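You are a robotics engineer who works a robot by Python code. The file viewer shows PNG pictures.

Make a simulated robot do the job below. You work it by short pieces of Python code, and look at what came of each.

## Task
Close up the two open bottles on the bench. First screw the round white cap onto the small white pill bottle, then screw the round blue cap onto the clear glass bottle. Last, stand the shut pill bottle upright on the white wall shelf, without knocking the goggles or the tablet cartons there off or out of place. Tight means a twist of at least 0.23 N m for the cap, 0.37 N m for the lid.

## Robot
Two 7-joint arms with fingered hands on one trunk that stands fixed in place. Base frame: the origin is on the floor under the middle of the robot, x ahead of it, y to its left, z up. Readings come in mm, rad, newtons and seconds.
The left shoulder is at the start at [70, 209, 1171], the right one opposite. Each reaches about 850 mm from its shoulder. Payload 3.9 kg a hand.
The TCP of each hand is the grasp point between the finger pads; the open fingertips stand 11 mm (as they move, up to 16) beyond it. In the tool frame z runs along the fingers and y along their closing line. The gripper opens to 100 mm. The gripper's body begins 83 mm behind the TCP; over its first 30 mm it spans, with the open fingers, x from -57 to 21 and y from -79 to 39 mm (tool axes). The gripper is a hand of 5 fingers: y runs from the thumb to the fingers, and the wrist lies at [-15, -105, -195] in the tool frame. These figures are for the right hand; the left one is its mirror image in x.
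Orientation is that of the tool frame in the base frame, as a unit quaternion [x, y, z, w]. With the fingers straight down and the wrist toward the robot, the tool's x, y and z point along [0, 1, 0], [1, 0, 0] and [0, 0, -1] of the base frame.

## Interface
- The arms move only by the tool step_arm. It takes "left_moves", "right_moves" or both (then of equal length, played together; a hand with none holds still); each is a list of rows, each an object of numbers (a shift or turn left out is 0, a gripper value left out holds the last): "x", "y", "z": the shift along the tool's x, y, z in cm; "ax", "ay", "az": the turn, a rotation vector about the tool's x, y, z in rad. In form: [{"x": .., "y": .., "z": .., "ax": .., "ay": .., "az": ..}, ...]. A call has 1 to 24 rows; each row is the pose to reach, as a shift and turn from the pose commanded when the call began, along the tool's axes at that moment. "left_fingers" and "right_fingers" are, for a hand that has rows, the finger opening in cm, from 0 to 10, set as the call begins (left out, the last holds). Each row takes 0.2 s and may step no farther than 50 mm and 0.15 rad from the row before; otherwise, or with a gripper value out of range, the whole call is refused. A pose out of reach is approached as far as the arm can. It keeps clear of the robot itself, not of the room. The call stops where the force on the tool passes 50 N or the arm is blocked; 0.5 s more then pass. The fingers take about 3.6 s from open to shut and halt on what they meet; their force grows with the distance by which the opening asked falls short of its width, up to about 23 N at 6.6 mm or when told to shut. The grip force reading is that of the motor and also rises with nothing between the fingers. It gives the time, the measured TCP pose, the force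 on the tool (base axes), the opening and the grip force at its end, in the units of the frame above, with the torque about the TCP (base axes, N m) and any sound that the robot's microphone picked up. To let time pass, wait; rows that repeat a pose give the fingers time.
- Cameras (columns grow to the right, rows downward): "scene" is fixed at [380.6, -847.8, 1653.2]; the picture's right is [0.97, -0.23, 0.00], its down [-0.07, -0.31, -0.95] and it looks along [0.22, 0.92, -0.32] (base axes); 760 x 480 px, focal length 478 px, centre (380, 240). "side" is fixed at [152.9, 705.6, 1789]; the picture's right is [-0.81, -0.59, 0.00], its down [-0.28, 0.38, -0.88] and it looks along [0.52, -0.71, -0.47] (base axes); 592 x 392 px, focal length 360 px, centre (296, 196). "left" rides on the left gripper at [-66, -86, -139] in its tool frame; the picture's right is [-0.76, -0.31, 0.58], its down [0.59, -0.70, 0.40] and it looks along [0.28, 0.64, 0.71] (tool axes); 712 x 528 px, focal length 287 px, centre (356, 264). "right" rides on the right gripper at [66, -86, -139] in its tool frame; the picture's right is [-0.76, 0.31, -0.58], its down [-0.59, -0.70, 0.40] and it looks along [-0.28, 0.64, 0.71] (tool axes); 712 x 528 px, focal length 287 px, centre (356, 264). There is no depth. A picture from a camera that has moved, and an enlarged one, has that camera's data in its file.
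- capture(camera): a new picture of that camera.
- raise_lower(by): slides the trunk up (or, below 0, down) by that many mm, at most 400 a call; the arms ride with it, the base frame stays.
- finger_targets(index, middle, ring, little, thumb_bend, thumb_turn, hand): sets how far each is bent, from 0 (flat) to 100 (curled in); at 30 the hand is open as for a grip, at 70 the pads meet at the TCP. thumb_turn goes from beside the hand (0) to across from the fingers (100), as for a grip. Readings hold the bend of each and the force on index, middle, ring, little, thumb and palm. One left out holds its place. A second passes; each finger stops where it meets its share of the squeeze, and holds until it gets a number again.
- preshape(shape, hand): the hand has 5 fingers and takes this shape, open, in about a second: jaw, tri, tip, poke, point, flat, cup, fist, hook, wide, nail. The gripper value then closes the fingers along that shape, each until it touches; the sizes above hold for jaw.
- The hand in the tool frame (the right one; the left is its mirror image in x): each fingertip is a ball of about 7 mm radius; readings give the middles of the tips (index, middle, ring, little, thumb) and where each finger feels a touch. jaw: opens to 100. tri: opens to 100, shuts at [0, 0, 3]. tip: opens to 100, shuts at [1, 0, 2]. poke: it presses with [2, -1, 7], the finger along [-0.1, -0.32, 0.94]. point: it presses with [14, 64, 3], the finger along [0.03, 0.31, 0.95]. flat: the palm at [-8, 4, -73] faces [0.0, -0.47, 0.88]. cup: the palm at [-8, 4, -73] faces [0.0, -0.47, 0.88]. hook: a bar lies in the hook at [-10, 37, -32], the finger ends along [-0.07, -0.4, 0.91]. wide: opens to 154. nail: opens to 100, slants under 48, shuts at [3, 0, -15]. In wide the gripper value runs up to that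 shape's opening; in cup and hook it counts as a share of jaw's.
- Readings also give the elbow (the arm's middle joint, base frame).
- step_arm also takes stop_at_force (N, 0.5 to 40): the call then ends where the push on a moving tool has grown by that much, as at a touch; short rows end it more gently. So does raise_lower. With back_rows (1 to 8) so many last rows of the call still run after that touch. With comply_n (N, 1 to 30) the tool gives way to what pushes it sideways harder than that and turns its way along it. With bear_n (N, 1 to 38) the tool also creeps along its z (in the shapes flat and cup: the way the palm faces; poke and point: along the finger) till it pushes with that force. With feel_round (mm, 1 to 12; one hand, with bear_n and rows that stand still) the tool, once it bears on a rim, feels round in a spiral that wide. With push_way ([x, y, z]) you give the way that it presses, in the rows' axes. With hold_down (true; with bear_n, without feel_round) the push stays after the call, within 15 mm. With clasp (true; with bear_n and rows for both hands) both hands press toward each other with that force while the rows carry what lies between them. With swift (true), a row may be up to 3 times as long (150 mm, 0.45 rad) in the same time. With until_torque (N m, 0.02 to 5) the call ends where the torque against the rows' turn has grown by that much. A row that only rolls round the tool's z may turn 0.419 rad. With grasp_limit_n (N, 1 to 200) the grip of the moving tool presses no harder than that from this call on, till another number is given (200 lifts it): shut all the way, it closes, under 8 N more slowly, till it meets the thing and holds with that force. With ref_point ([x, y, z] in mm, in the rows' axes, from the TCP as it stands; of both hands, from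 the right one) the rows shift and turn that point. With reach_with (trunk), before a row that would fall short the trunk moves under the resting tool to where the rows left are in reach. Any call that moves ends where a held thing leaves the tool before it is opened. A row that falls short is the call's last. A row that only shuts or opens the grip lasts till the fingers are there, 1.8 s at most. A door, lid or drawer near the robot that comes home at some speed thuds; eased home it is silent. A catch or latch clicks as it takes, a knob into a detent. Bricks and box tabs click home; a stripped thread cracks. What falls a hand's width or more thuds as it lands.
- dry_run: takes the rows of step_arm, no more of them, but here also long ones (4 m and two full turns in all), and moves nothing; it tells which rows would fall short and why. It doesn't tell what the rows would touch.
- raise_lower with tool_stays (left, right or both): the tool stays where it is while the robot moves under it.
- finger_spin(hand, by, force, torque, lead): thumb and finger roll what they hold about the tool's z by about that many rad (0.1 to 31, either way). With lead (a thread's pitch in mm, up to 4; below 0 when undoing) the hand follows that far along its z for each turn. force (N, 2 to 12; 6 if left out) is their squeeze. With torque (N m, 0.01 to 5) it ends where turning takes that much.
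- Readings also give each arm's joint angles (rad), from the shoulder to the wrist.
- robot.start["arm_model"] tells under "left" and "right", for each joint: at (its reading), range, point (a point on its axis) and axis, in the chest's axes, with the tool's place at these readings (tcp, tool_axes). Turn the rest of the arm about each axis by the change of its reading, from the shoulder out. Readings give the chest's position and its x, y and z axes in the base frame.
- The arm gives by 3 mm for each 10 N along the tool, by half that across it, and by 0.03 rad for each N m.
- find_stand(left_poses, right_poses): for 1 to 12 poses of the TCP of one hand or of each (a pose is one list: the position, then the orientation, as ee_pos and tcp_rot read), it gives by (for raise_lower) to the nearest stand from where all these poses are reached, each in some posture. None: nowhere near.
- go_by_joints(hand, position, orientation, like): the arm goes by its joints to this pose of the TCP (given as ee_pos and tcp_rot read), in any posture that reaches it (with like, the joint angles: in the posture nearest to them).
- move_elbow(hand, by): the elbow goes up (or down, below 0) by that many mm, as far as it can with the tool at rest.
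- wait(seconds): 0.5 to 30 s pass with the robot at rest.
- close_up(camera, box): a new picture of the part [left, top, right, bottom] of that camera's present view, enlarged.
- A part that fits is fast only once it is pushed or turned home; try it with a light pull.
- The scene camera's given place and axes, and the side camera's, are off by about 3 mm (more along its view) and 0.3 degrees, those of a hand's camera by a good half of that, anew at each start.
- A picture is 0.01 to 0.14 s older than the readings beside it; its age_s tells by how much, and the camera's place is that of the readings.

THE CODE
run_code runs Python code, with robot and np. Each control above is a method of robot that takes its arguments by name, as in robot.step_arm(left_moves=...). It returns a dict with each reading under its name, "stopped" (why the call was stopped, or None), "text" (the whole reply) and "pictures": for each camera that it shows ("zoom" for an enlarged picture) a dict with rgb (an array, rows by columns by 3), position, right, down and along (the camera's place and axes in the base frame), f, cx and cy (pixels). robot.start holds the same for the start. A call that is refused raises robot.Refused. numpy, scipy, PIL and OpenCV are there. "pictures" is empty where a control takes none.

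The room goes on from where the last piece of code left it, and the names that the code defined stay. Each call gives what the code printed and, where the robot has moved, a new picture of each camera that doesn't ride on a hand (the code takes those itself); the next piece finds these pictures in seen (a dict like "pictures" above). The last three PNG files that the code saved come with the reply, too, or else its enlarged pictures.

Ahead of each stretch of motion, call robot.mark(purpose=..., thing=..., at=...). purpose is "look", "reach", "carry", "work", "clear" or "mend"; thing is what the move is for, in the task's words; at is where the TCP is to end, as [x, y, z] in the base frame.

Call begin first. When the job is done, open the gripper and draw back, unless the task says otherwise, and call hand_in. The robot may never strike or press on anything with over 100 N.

Request:
begin()

```text
The code runs in /workdir/runs/start0.
t: 0.0
left_ee_pos: [389.0, 188.8, 1561.7]
left_tcp_rot: [0.671, 0.742, -0.001, 0.0]
left_ft_force: [0.7, -0.6, 0.0]
left_wrist_torque: [0.01, 0.01, -0.01]
left_finger_gap: 99.7
left_grip_force: 0.1
left_shape: jaw
left_bend: [30.0, 30.0, 30.0, 30.0, 30.0, 98.0]
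left_finger forces: [0.0, 0.0, 0.1, 0.1, 0.0, 0.0]
left_fingertips: [[-6.8, 54.5, -1.0], [10.6, 56.8, 3.7], [27.9, 58.2, -0.8], [42.3, 53.7, -21.2], [0.0, -58.2, 2.6]]
left_joint angles: [2.901, 0.164, 1.049, 0.401, 0.831, 2.861, 2.103]
left_elbow: [153.6, 231.1, 1446.1]
right_ee_pos: [350.7, -100.7, 1563.6]
right_tcp_rot: [0.671, 0.741, 0.001, 0.001]
right_ft_force: [-0.2, 0.1, 0.0]
right_wrist_torque: [-0.01, 0.02, 0.01]
right_finger_gap: 99.9
right_grip_force: 0.1
right_shape: jaw
right_bend: [30.0, 30.0, 30.0, 30.0, 30.0, 98.0]
right_finger forces: [0.0, 0.0, 0.0, 0.0, 0.0, 0.0]
right_fingertips: [[6.3, 54.3, 0.7], [-10.7, 57.3, 3.9], [-28.3, 56.9, 0.1], [-42.7, 54.0, -20.8], [0.2, -58.5, 2.9]]
right_joint angles: [2.958, 0.133, 1.175, 0.534, 1.035, 2.784, 2.278]
right_elbow: [136.6, -220.4, 1453.7]
trunk travel left (down, up): [-812.0, 28.0]
chest position: [-0.3, -0.6, 1171.6]
chest axes: [[1.0, 0.0, 0.0], [0.0, 1.0, 0.0], [0.0, 0.0, 1.0]]
at 0 s; pictures: scene, side
```

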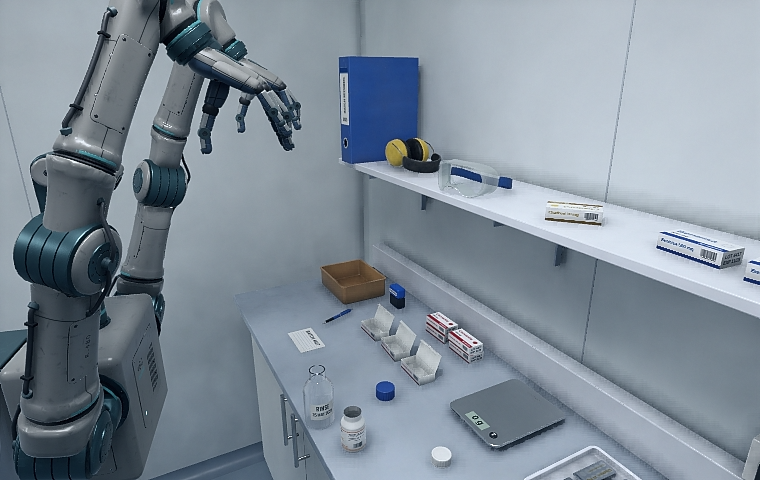

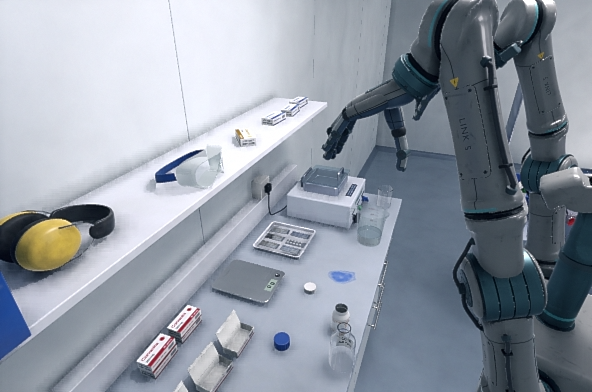

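```python
import numpy as np, json
from PIL import Image
S=robot.start
print(S.keys())
for k,p in S['pictures'].items():
    print(k,{a:b for a,b in p.items() if a!='rgb'})
print(json.dumps(S['arm_model'],default=str))
z1=robot.close_up(camera='scene',box=[290,350,480,480])
z2=robot.close_up(camera='side',box=[255,265,395,385])
for z in (z1,z2):
    for k,p in z['pictures'].items(): print(k,p['rgb'].shape,{a:b for a,b in p.items() if a!='rgb'})
```

```text
dict_keys(['stopped', 'text', 't', 'left_ee_pos', 'left_tcp_rot', 'left_ft_force', 'left_wrist_torque', 'left_finger_gap', 'left_grip_force', 'left_shape', 'left_bend', 'left_finger forces', 'left_fingertips', 'left_joint angles', 'left_elbow', 'right_ee_pos', 'right_tcp_rot', 'right_ft_force', 'right_wrist_torque', 'right_finger_gap', 'right_grip_force', 'right_shape', 'right_bend', 'right_finger forces', 'right_fingertips', 'right_joint angles', 'right_elbow', 'trunk travel left (down, up)', 'chest position', 'chest axes', 'pictures', 'arm_model'])
scene {'position': array([ 380.6, -847.8, 1653.2]), 'right': array([ 0.9736, -0.2282,  0.    ]), 'down': array([-0.0722, -0.3079, -0.9487]), 'along': array([ 0.2165,  0.9237, -0.3162]), 'f': 478.1, 'cx': 380.0, 'cy': 240.0, 'age_s': 0.045}
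right {'position': array([ 259.8,  -44.1, 1701. ]), 'right': array([ 0.3778, -0.7234,  0.5779]), 'down': array([-0.6415, -0.6546, -0.4   ]), 'along': array([ 0.6676, -0.2195, -0.7114]), 'f': 287.3, 'cx': 356.0, 'cy': 264.0, 'age_s': 0.042}
left {'position': array([ 310.7,  116.1, 1702.4]), 'right': array([-0.2295, -0.7838, -0.577 ]), 'down': array([-0.7573,  0.5162, -0.4001]), 'along': array([ 0.6114,  0.3452, -0.712 ]), 'f': 287.3, 'cx': 356.0, 'cy': 264.0, 'age_s': 0.038}
side {'position': array([ 152.9,  705.6, 1789. ]), 'right': array([-0.8061, -0.5918,  0.    ]), 'down': array([-0.28  ,  0.3813, -0.881 ]), 'along': array([ 0.5214, -0.7102, -0.4731]), 'f': 360.1, 'cx': 296.0, 'cy': 196.0, 'age_s': 0.032}
{"left": {"at": [2.90109, 0.16389, 1.04824, 0.40055, 0.83147, 2.8599, 2.10347], "range": [[-1.15192, 2.96706], [-0.40143, 2.56563], [-2.56563, 2.56563], [0.03491, 2.51327], [-2.86234, 2.86234], [-2.86234, 2.86234], [-3.00197, 3.00197]], "point": [[70.0, 139.5, 0.0], [70.0, 208.7, 0.0], [90.3, 222.8, 82.8], [153.1, 230.4, 276.6], [186.7, 235.9, 383.1], [282.6, 194.0, 586.9], [315.6, 197.2, 543.0]], "axis": [[0.0, -1.0, 0.0], [-0.9712, 0.0, 0.2382], [-0.235, -0.1632, -0.9582], [0.8222, 0.4924, -0.2856], [-0.4186, 0.1831, -0.8895], [-0.9359, 0.3488, -0.0501], [-0.5993, -0.0594, 0.7983]], "slides": [false, false, false, false, false, false, false], "tcp": [388.9, 189.4, 392.0], "tool_axes": [[-0.099, 0.9951, -0.0003], [0.9951, 0.099, 0.0005], [0.0006, -0.0002, -1.0]]}, "right": {"at": [2.95816, 0.1323, 1.17391, 0.53355, 1.03411, 2.78293, 2.278], "range": [[-1.15192, 2.96706], [-0.40143, 2.56563], [-2.56563, 2.56563], [0.03491, 2.51327], [-2.86234, 2.86234], [-2.86234, 2.86234], [-3.00197, 3.00197]], "point": [[70.0, -139.5, 0.0], [70.0, -208.8, 0.0], [85.6, -220.2, 84.2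], [134.0, -219.6, 282.3], [165.3, -207.1, 388.9], [247.8, -126.6, 586.9], [280.8, -123.3, 543.0]], "axis": [[0.0, -1.0, 0.0], [0.9832, 0.0, -0.1823], [0.1807, -0.1319, 0.9747], [-0.8975, 0.3832, 0.2183], [0.3602, 0.3513, 0.8642], [0.7669, 0.6418, -0.0018], [0.6004, 0.0598, -0.7975]], "slides": [false, false, false, false, false, false, false], "tcp": [351.3, -101.2, 392.1], "tool_axes": [[-0.0991, 0.9951, 0.0], [0.9951, 0.0991, 0.0019], [0.0019, 0.0001, -1.0]]}}
zoom (480, 760, 3) {'position': array([ 380.6, -847.8, 1653.2]), 'right': array([ 0.9736, -0.2282,  0.    ]), 'down': array([-0.0722, -0.3079, -0.9487]), 'along': array([ 0.2165,  0.9237, -0.3162]), 'f': 1765.3, 'cx': 361.5, 'cy': -406.2, 'age_s': 0.045}
zoom (392, 592, 3) {'position': array([ 152.9,  705.6, 1789. ]), 'right': array([-0.8061, -0.5918,  0.    ]), 'down': array([-0.28  ,  0.3813, -0.881 ]), 'along': array([ 0.5214, -0.7102, -0.4731]), 'f': 1176.2, 'cx': 201.3, 'cy': -225.4, 'age_s': 0.032}
at 0 s; pictures: 002_zoom.png, 003_zoom.png
```

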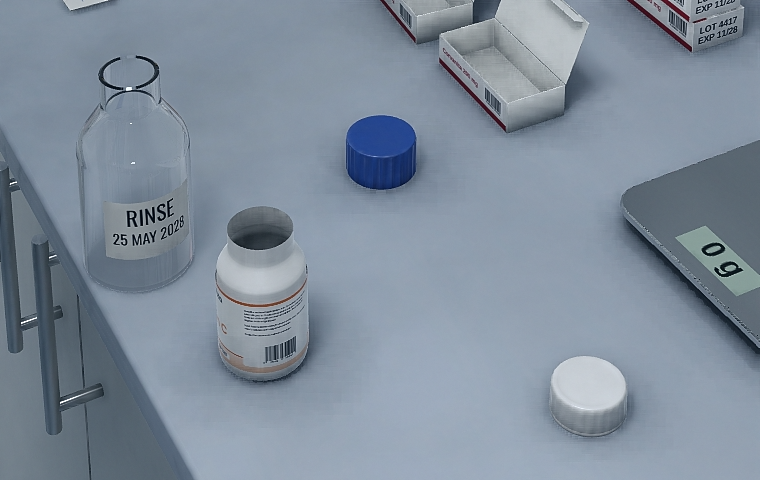

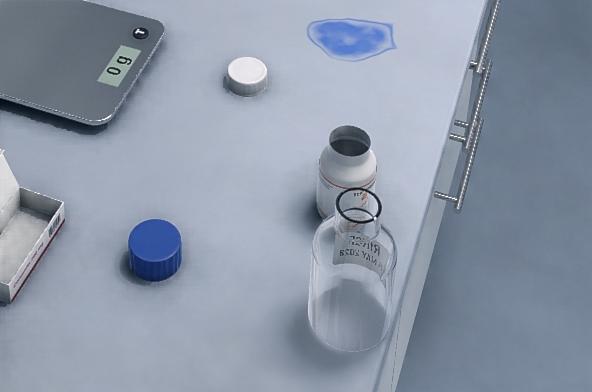

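```python
def ray(p,u,v):
    d=p['along']+p['right']*(u-p['cx'])/p['f']+p['down']*(v-p['cy'])/p['f']
    return np.array(p['position'],float),d/np.linalg.norm(d)
def tri(*obs):
    A=np.zeros((3,3));b=np.zeros(3);rs=[]
    for p,u,v in obs:
        o,d=ray(p,u,v);M=np.eye(3)-np.outer(d,d);A+=M;b+=M@o;rs.append((o,M))
    x=np.linalg.solve(A,b)
    return x.round(1),[round(float(np.linalg.norm(M@(x-o))),1) for o,M in rs]
def onz(p,u,v,z):
    o,d=ray(p,u,v);return (o+d*(z-o[2])/d[2]).round(1)
def proj(p,X):
    X=np.array(X,float)-p['position'];w=X@p['along']
    return np.stack([p['cx']+p['f']*(X@p['right'])/w,p['cy']+p['f']*(X@p['down'])/w],-1)
A=z1['pictures']['zoom'];B=z2['pictures']['zoom']
print('wcap top',tri((A,588,381),(B,247,70)))
print('bcap top',tri((A,381,136),(B,155,239)))
print('pill top',tri((A,260,228),(B,350,141)))
print('glass top',tri((A,129,73),(B,358,206)))
for k in ('left','right'):
    Image.fromarray(S['pictures'][k]['rgb']).save(k+'.png')
```

```text
wcap top (array([684.4, -96.1, 917.1]), [3.8, 3.8])
bcap top (array([622.7, 140.5, 925. ]), [3.5, 3.5])
pill top (array([513.7, -10.7, 986. ]), [3.6, 3.6])
glass top (array([ 451.5,   89.6, 1034. ]), [3.2, 3.2])
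at 0 s; pictures: left.png, right.png
```

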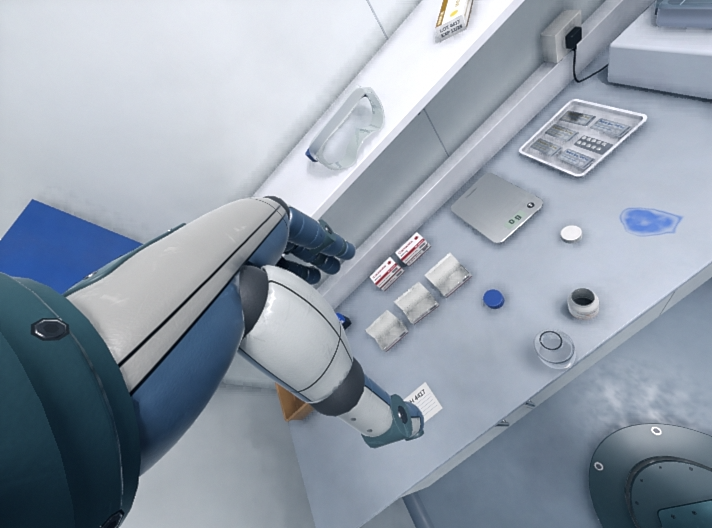

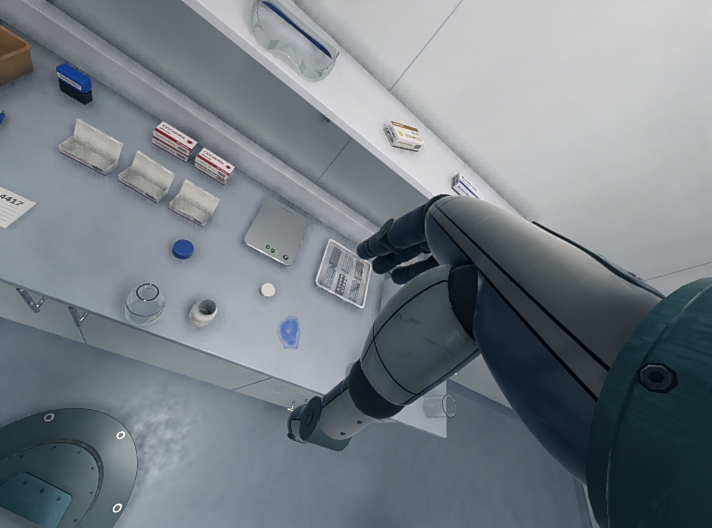

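```python
P0=S['pictures']
objs={'wcap':[684,-96,908],'bcap':[623,140,912],'pill':[514,-11,945],'glass':[451,90,968]}
def zoomat(cam,X,half_mm,pic=None):
    p=pic if pic is not None else P0[cam]
    u,v=proj(p,X);d=(np.array(X)-p['position'])@p['along'];h=half_mm*p['f']/d
    H,W=p['rgb'].shape[:2]
    h=max(h,H/12.);w=h*W/H
    l=min(max(u-w,0),W-2*w);t=min(max(v-h,0),H-2*h)
    return robot.close_up(camera=cam,box=[int(round(l)),int(round(t)),int(round(l+2*w)),int(round(t+2*h))])['pictures']['zoom']
Z={}
for o,X in objs.items():
    for c in ('scene','side','left','right'):
        Z[o,c]=zoomat(c,X,95 if o=='glass' else 70)
def mosaic(ps,name,cols=2):
    W=760;H=528
    rows=(len(ps)+cols-1)//cols
    im=Image.new('RGB',(W*cols,H*rows))
    for i,p in enumerate(ps):
        im.paste(Image.fromarray(p['rgb'] if isinstance(p,dict) else p),(W*(i%cols),H*(i//cols)))
    im.save(name)
for o in objs: mosaic([Z[o,c] for c in ('scene','side','left','right')],'m_'+o+'.png')
```

```text
at 0 s; pictures: m_bcap.png, m_pill.png, m_glass.png
```

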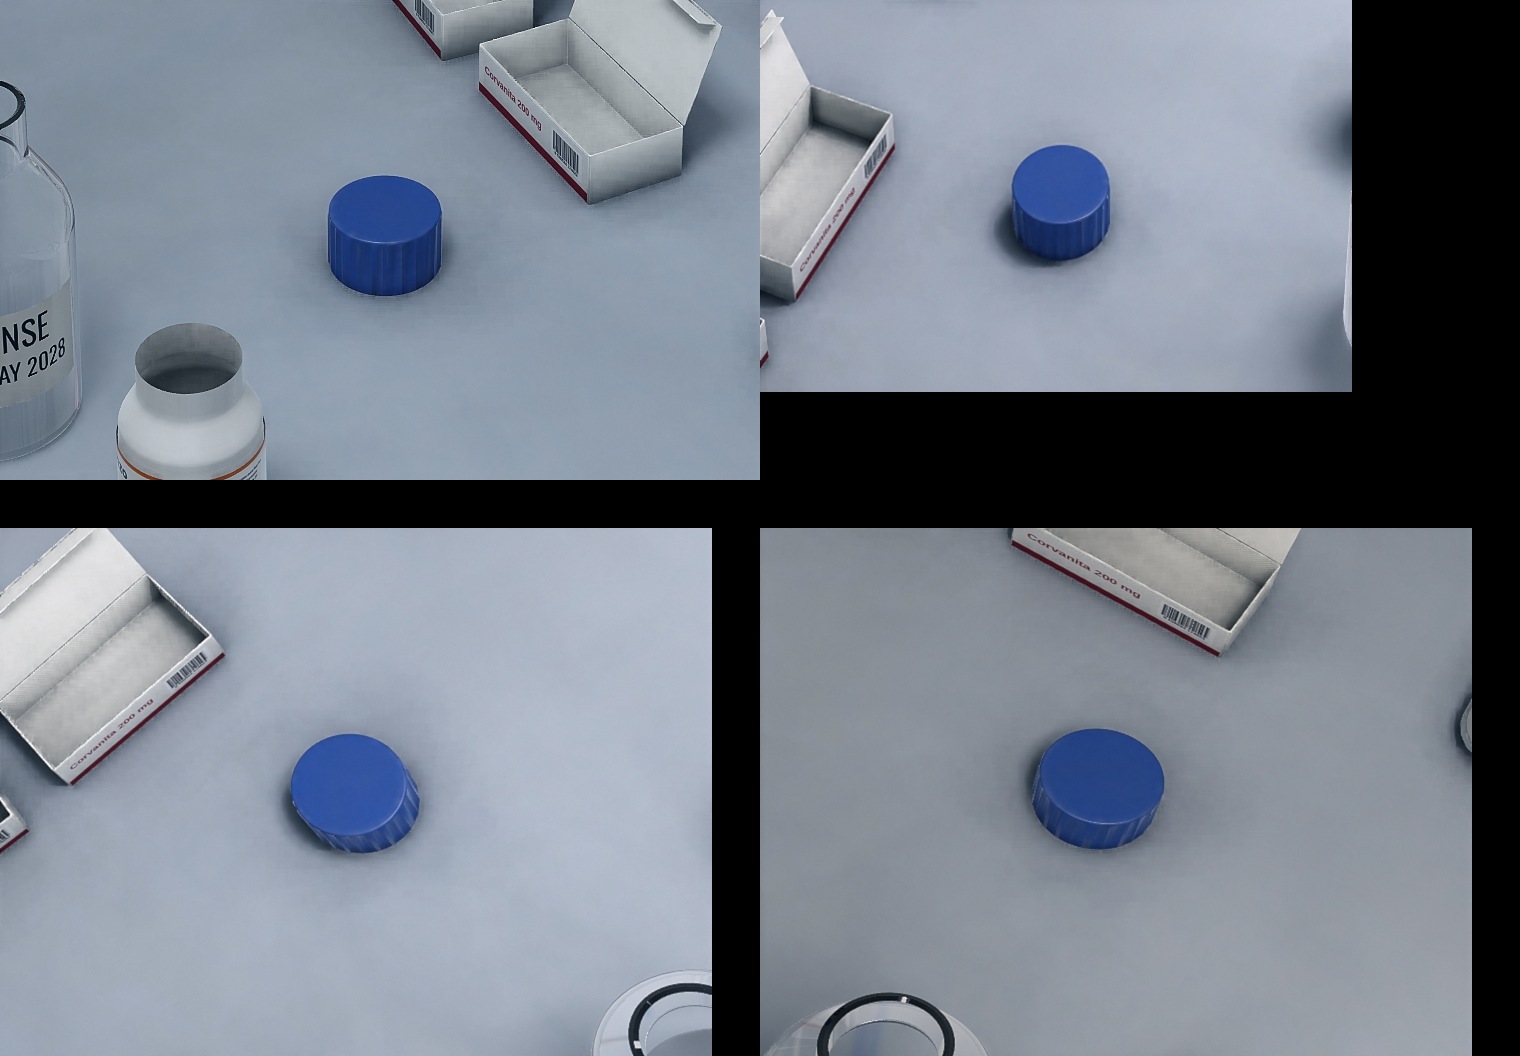

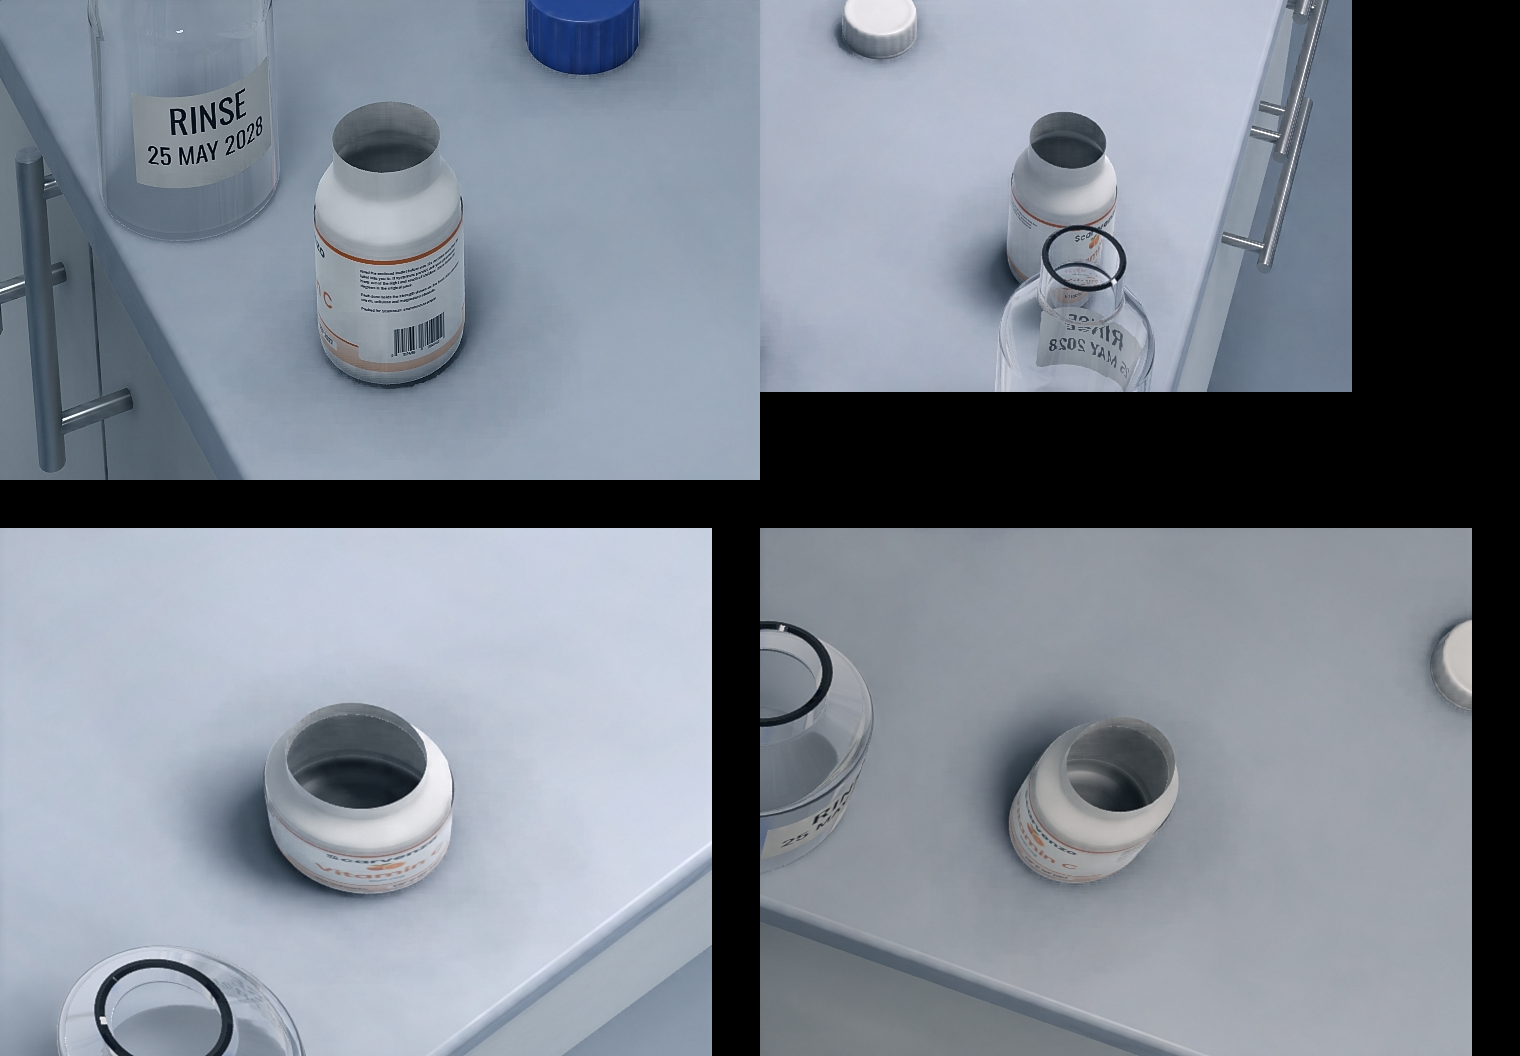

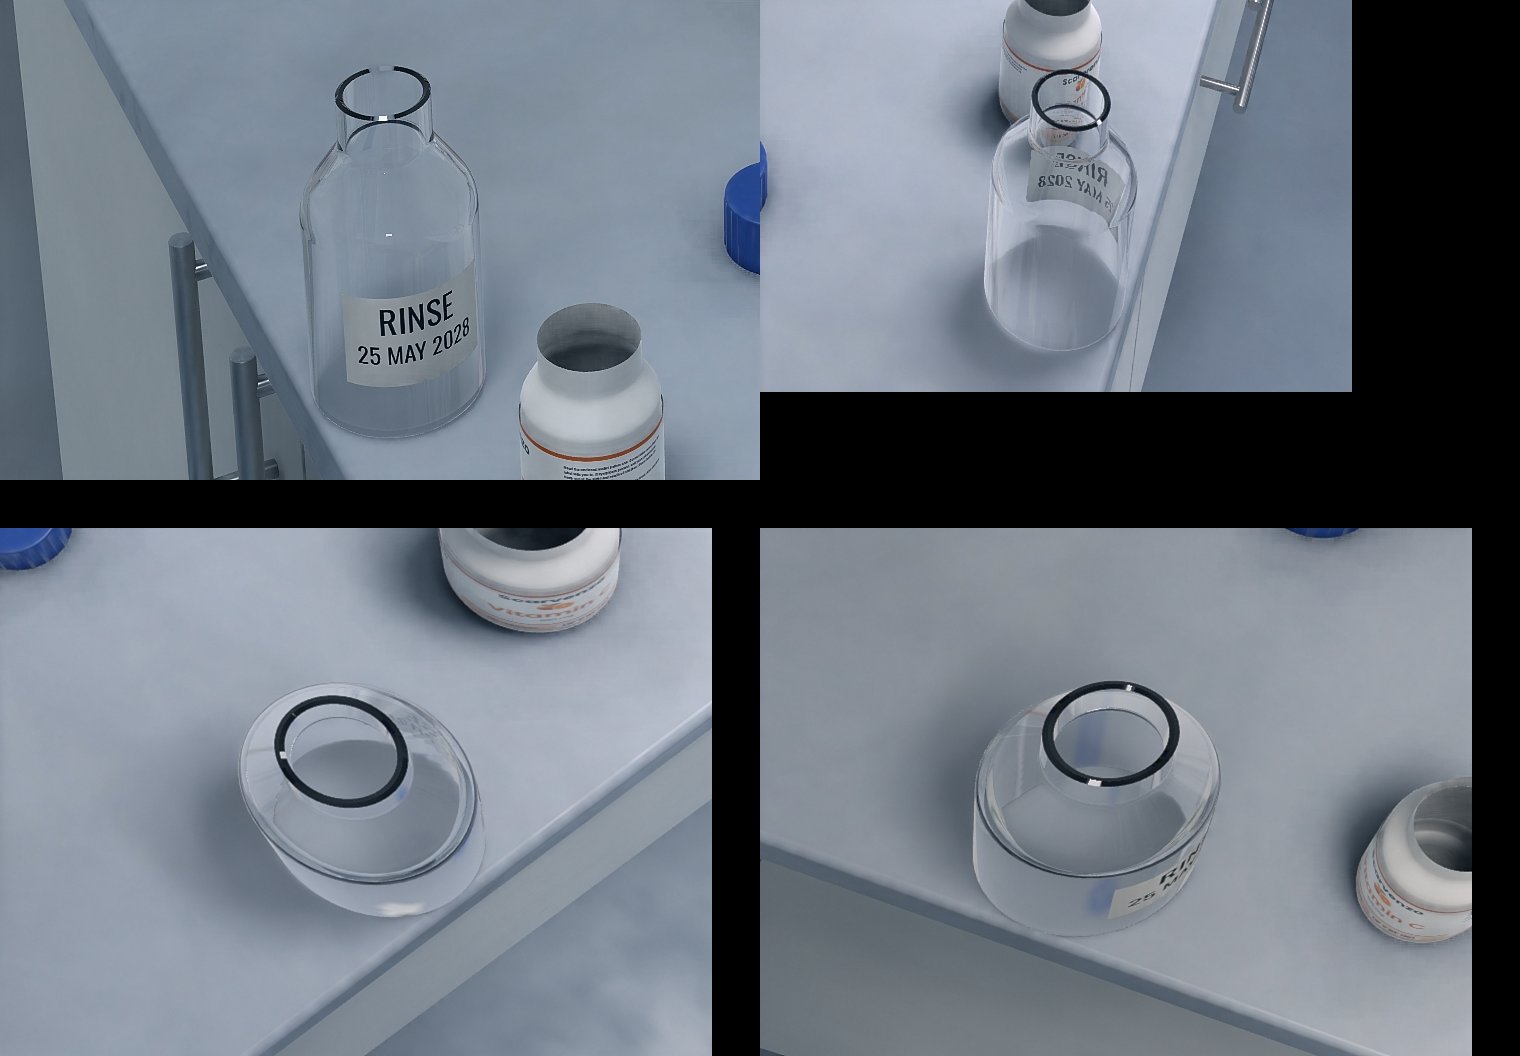

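View /workdir/runs/start0/m_wcap.png

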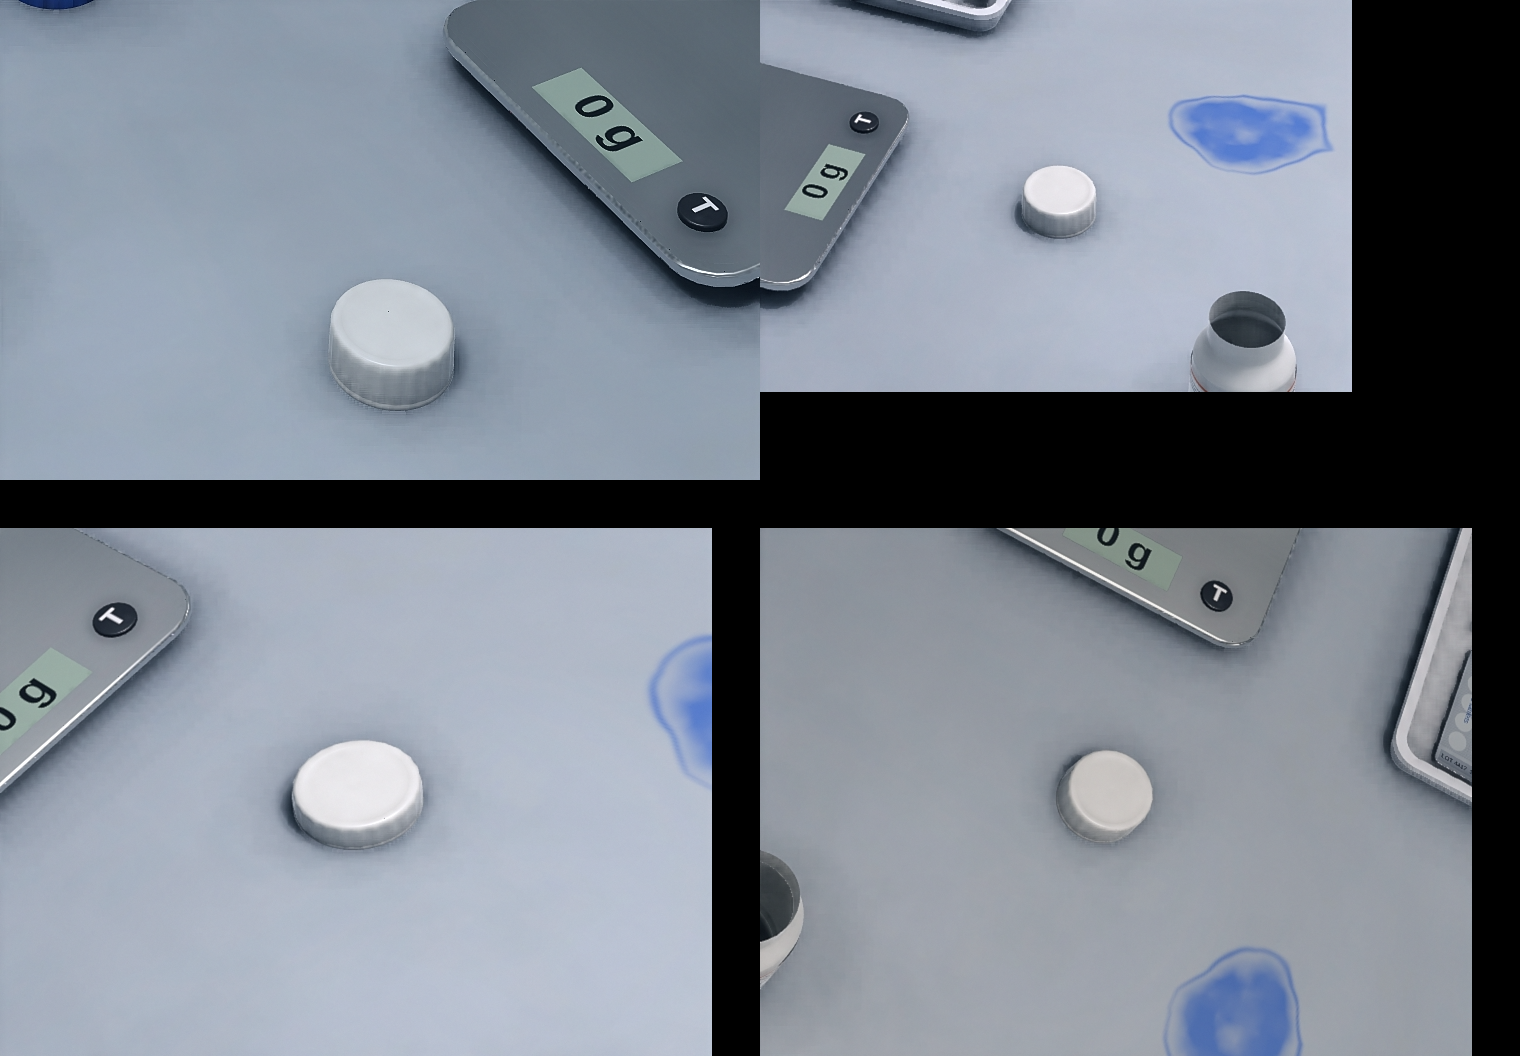

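```python
print(tri((P0['scene'],574,212),(P0['side'],246,136),(P0['right'],404,135)))
X=tri((P0['scene'],574,212),(P0['side'],246,136),(P0['right'],404,135))[0]
for c in ('scene','side','left','right'): Z['cart',c]=zoomat(c,X,70)
mosaic([Z['cart',c] for c in ('scene','side','left','right')],'m_cart.png')
G=tri((P0['scene'],470,180),(P0['side'],197,168),(P0['right'],295,42));print(G)
for c in ('scene','side','left','right'): Z['gog',c]=zoomat(c,(G[0]+X)/2,170)
mosaic([Z['gog',c] for c in ('scene','side','left','right')],'m_gog.png')
C2=tri((P0['scene'],700,246),(P0['side'],274,118));print(C2)
for c in ('scene','side','right'): Z['c2',c]=zoomat(c,(C2[0]+X)/2,130)
mosaic([Z['c2',c] for c in ('scene','side','right')],'m_c2.png')
```

```text
(array([ 931.8,  -80.2, 1416.4]), [4.8, 4.5, 5.9])
(array([ 838.5,  189. , 1426.4]), [5.5, 0.7, 5.4])
(array([ 995.4, -302.6, 1416.5]), [3.8, 3.8])
at 0 s; pictures: m_cart.png, m_gog.png, m_c2.png
```

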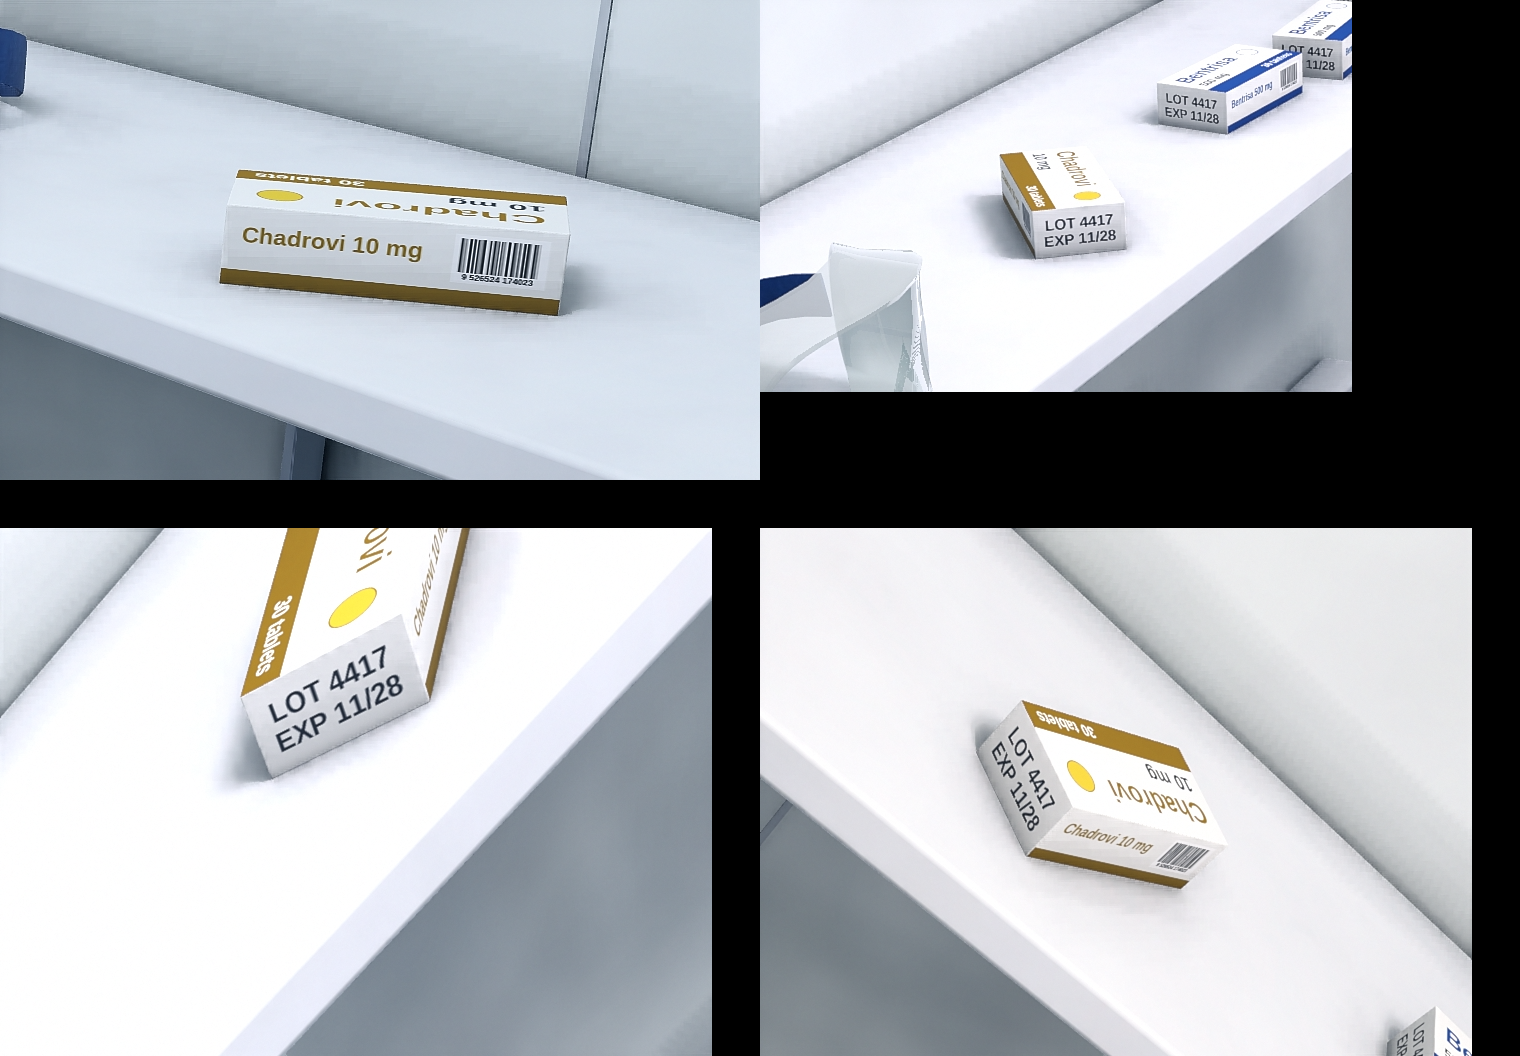

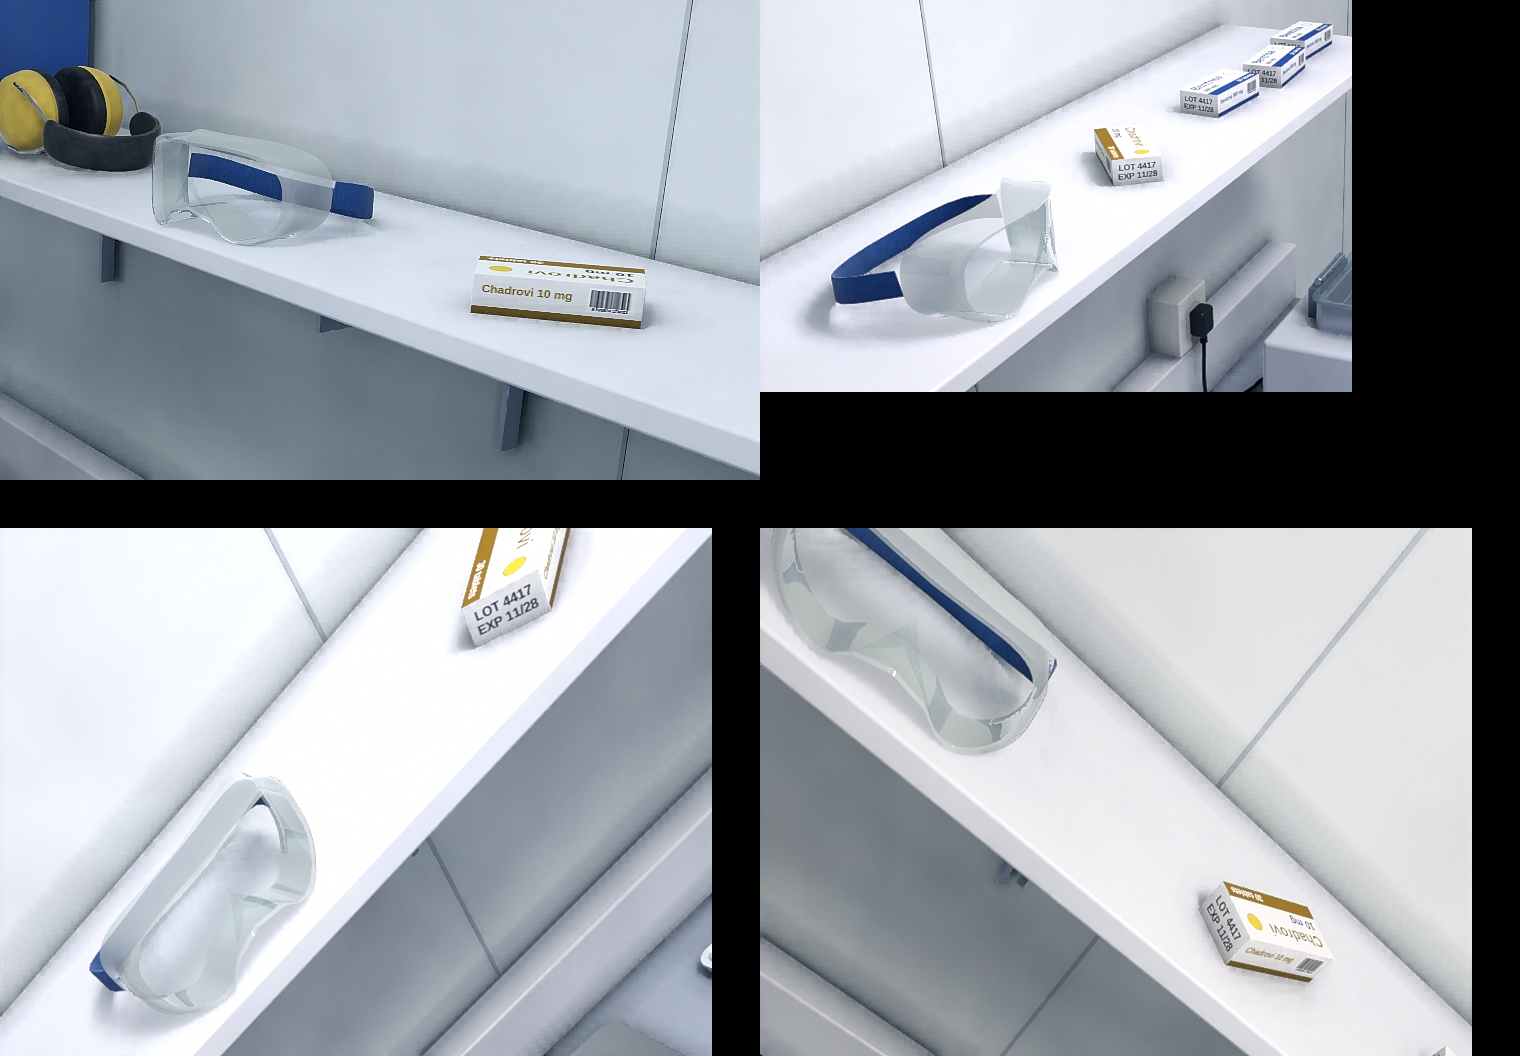

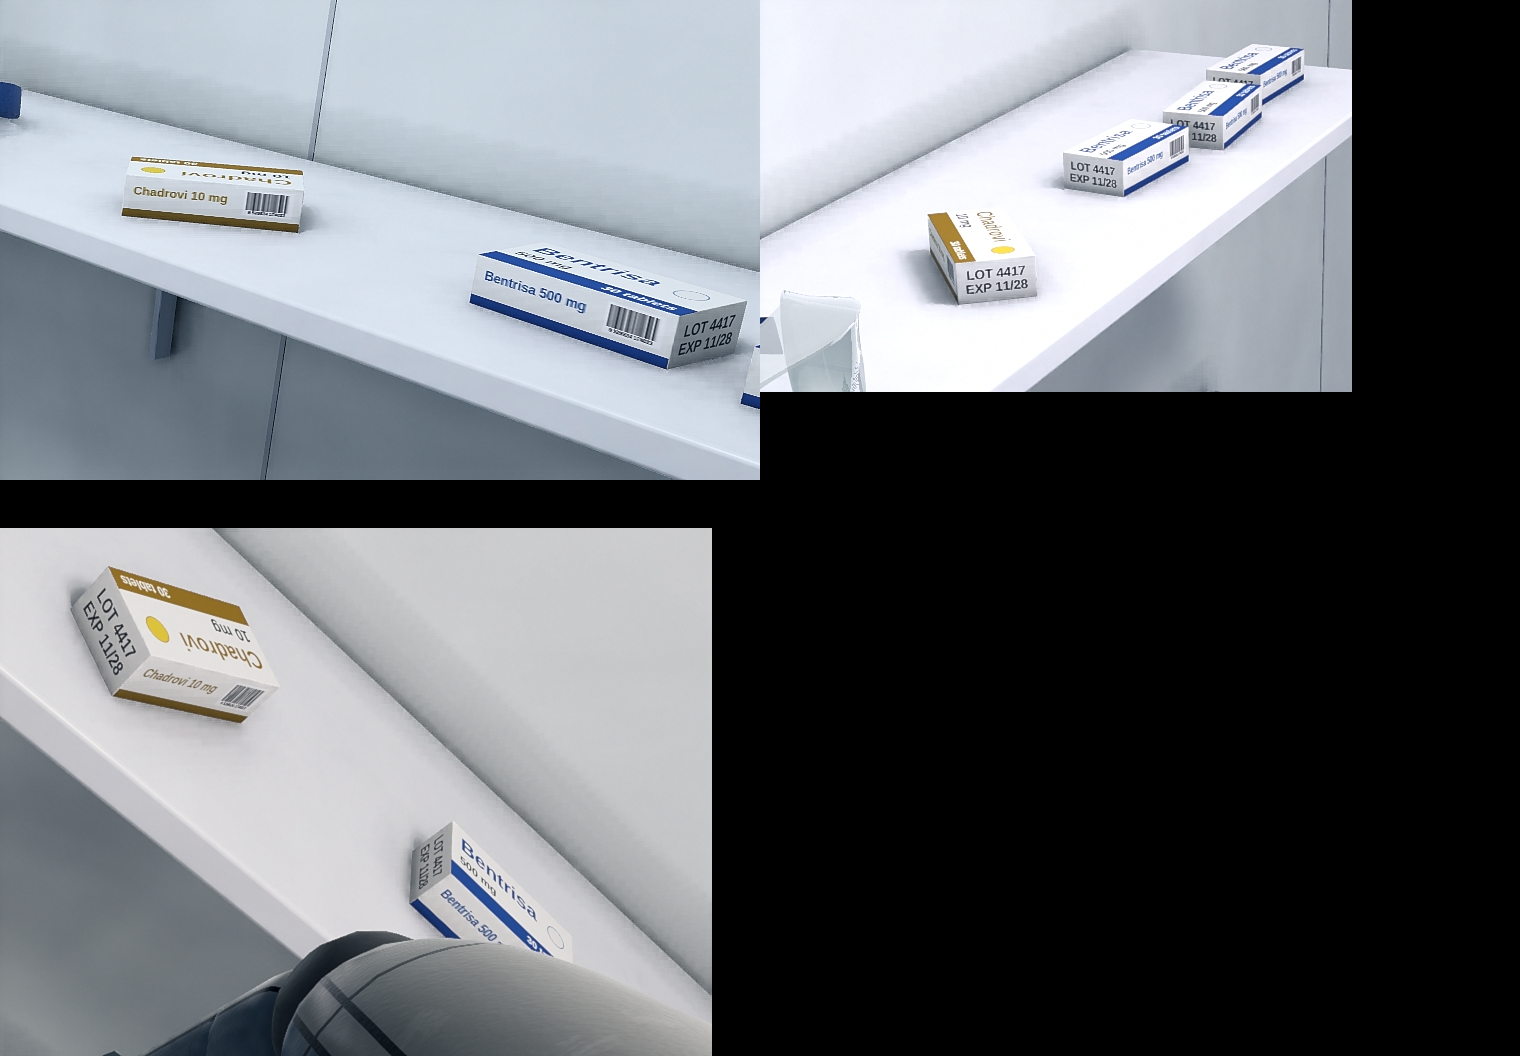

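```python
from scipy.optimize import least_squares
from scipy.spatial.transform import Rotation as Rot
cams=('scene','side','left','right');OFF={'scene':(0,0),'side':(760,0),'left':(0,528),'right':(760,528)}
raw={'bcap':('bcap',[(385,209),(1061,184),(348.5,784.5),(1102,776.5)]),
'pill':('pill',[(386,137),(1067.5,140.5),(356.5,755.5),(1120.5,764)]),
'glass':('glass',[(383,93),(1071,100.5),(341,751),(1110.5,733.5)]),
'wcap':('wcap',[(392,322.5),(1059.5,189.5),(357.5,786),(1109.5,791.5)]),
'T':('wcap',[(703,210),(864,121),(115,618),(1217,594)]),
'dot':('cart',[(280,195.5),(1087,195.5),(352.5,607.5),(1081,776)]),
'cb':('cart',[(220,283),(1126,249),(429,702),(1027,856)]),
'ct':('cart',[(238,170),(1032,210),(241,697),(1023,701)]),
'ob':('bcap',[(587,203),(894,149),(224,657),(1219,657)])}
OBS=[]
for n,(k,l) in raw.items():
    for c,(u,v) in zip(cams,l): OBS.append((n,c,Z[k,c],u-OFF[c][0],v-OFF[c][1]))
OBS+= [('ben','scene',Z['c2','scene'],691.5,295),('ben','side',Z['c2','side'],1141-760,125),('ben','right',Z['c2','right'],555.5,937-528)]
def corr(p,e):
    M=np.stack([p['right'],p['down'],p['along']],1)
    M2=M@Rot.from_rotvec(e[3:]).as_matrix()
    q=dict(p);q['position']=p['position']+M@e[:3];q['right'],q['down'],q['along']=M2.T
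    return q
def bundle(OBS,fixed={},verbose=True):
    names=sorted({o[0] for o in OBS})
    X0=[(np.array(fixed[n][0],float) if n in fixed else tri(*[(o[2],o[3],o[4]) for o in OBS if o[0]==n])[0]) for n in names]
    sig={c:np.array([3,3,5,.005,.005,.005])*(0.6 if c in('left','right') else 1)*0.8 for c in cams}
    def res(x):
        E={c:x[6*i:6*i+6]*sig[c] for i,c in enumerate(cams)};X=dict(zip(names,x[24:].reshape(-1,3)))
        r=list(x[:24])
        for n,c,p,u,v in OBS: r+=list((proj(corr(p,E[c]),X[n])-[u,v])/1.0)
        for n,(v,s) in fixed.items(): r+=list((X[n]-v)/s)
        return np.array(r)
    s=least_squares(res,np.r_[np.zeros(24),np.ravel(X0)])
    E={c:s.x[6*i:6*i+6]*sig[c] for i,c in enumerate(cams)};X=dict(zip(names,s.x[24:].reshape(-1,3)))
    sd=np.sqrt(np.diag(np.linalg.inv(s.jac.T@s.jac)))[24:].reshape(-1,3)
    if verbose:
        print('rms',np.sqrt(np.mean(s.fun[24:]**2)),'max',np.abs(s.fun[24:]).max())
        for c in cams: print(c,E[c][:3].round(1),np.degrees(E[c][3:]).round(2))
        for n,d in zip(names,sd): print(n,X[n].round(1),d.round(1))
    return E,X
E,PX=bundle(OBS)
C=lambda k,c: corr(Z[k,c],E[c])
```

```text
rms 0.4771254465929158 max 1.503457061362269
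scene [-1.   0.4  0.3] [-0.08 -0.08  0.29]
side [-1.  -0.7  1.1] [-0.04 -0.1  -0.01]
left [-0.5  0.9 -0.4] [-0.   -0.06  0.04]
right [0.9 0.3 1.7] [ 0.06  0.14 -0.09]
T [811.8 -72.1 917.6] [2.5 1.7 3.2]
bcap [621.5 142.5 923.4] [2.  1.6 3.1]
ben [1010.3 -331.5 1425.1] [2.8 1.9 1.8]
cb [ 880.4  -72.  1399.4] [2.3 1.4 1.7]
ct [ 907.4  -33.5 1425.3] [2.4 1.4 1.7]
dot [ 901.3  -67.2 1425.4] [2.4 1.4 1.7]
glass [ 450.5   90.5 1034. ] [1.6 1.4 2.6]
ob [716.3 159.8 898.6] [2.3 1.7 3.3]
pill [512.9  -9.3 985.2] [1.7 1.4 2.7]
wcap [683.3 -95.2 914.8] [2.1 1.6 3.1]
at 0 s; pictures: none, as the robot has not moved
```

```python
import cv2
def diam(k,c,u0,u1,v,z):
    p=C(k,c);return np.linalg.norm(onz(p,u0-OFF[c][0],v-OFF[c][1],z)-onz(p,u1-OFF[c][0],v-OFF[c][1],z)).round(1)
print('bcap',diam('bcap','scene',328.5,441.5,212,922),'wcap',diam('wcap','scene',330,454.5,330,912),'pill neck',diam('pill','scene',332,440,137,985),'glass neck',diam('glass','scene',335,431.5,93,1034))
def circ(c,r,z,n=72):
    t=np.linspace(0,2*np.pi,n);return np.stack([c[0]+r*np.cos(t),c[1]+r*np.sin(t),np.full(n,z)],1)
def overlay(p,curves,col=(255,0,0)):
    im=np.ascontiguousarray(p['rgb'].copy())
    for cv in curves:
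        uv=proj(p,cv)
        for a in uv: 
            if np.all(np.abs(a)<5000): cv2.circle(im,(int(a[0]*16),int(a[1]*16)),12,col,-1,cv2.LINE_AA,4)
    return im
ZB=898.8
cur=[circ(PX['bcap'],20.5,z) for z in (ZB,923.4)]+[circ(PX['wcap'],19.2,z) for z in (ZB,915)]+[circ(PX['pill'],17.1,985.2),circ(PX['pill'],17.1,973),circ(PX['pill'],24,958),circ(PX['pill'],24,ZB+2)]+[circ(PX['glass'],17,1034),circ(PX['glass'],17,1014),circ(PX['glass'],32,992),circ(PX['glass'],32,ZB)]
mosaic([overlay(C(k,'scene'),cur) for k in objs],'o1.png')
mosaic([overlay(C(k,'side'),cur) for k in objs],'o2.png')
p=C('glass','right');print('bench edge',onz(p,0,838-528,ZB),onz(p,1380-760,1050-528,ZB))
p=C('gog','scene');print('shelf front',onz(p,0,176,1399.4),onz(p,760,441,1399.4),'back',onz(p,380,192,1399.4),onz(p,760,287,1399.4))
p=C('gog','right');print('shelf front',onz(p,0,627-528,1399.4),onz(p,1300-760,1050-528,1399.4),'back',onz(p,940-760,530-528,1399.4),onz(p,1470-760,1024-528,1399.4))
print('gog', onz(p,1000-760,750-528,1402),onz(p,1046-760,700-528,1425),onz(p,1057-760,665-528,1430))
print('strap',tri((C('gog','scene'),373,187),(C('gog','right'),1057-760,660-528)))
p=C('cart','right');print('carton',[onz(p,u-760,v-528,1425.3) for u,v in ((1023,701),(1180,748),(1226,846),(1072,808))])
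p=C('c2','right');print('bentrisa',[onz(p,u,v-528,1425.3) for u,v in ((453,822),(451,872))])
```

```text
bcap 47.3 wcap 43.2 pill neck 38.4 glass neck 37.5
bench edge [393.4 165.9 898.8] [451.4 -42.  898.8]
shelf front [ 705.1  448.6 1399.4] [ 893.9 -304.9 1399.4] back [1011.1  289.9 1399.4] [1100.   -64.1 1399.4]
shelf front [ 755.9  226.6 1399.4] [ 875.  -149.1 1399.4] back [1011.1  270.7 1399.4] [1159.4 -283.5 1399.4]
gog [ 850.2  118.  1402. ] [ 893.9  121.2 1425. ] [ 929.9  135.9 1430. ]
strap (array([ 918.2,  134.2, 1437.6]), [0.7, 0.7])
carton [array([ 907.5,  -33.7, 1425.3]), array([ 987.7,  -90.4, 1425.3]), array([ 956.7, -128.1, 1425.3]), array([ 877.7,  -71.6, 1425.3])]
bentrisa [array([1008.6, -246.3, 1425.3]), array([ 963.7, -254.2, 1425.3])]
at 0 s; pictures: o1.png, o2.png
```

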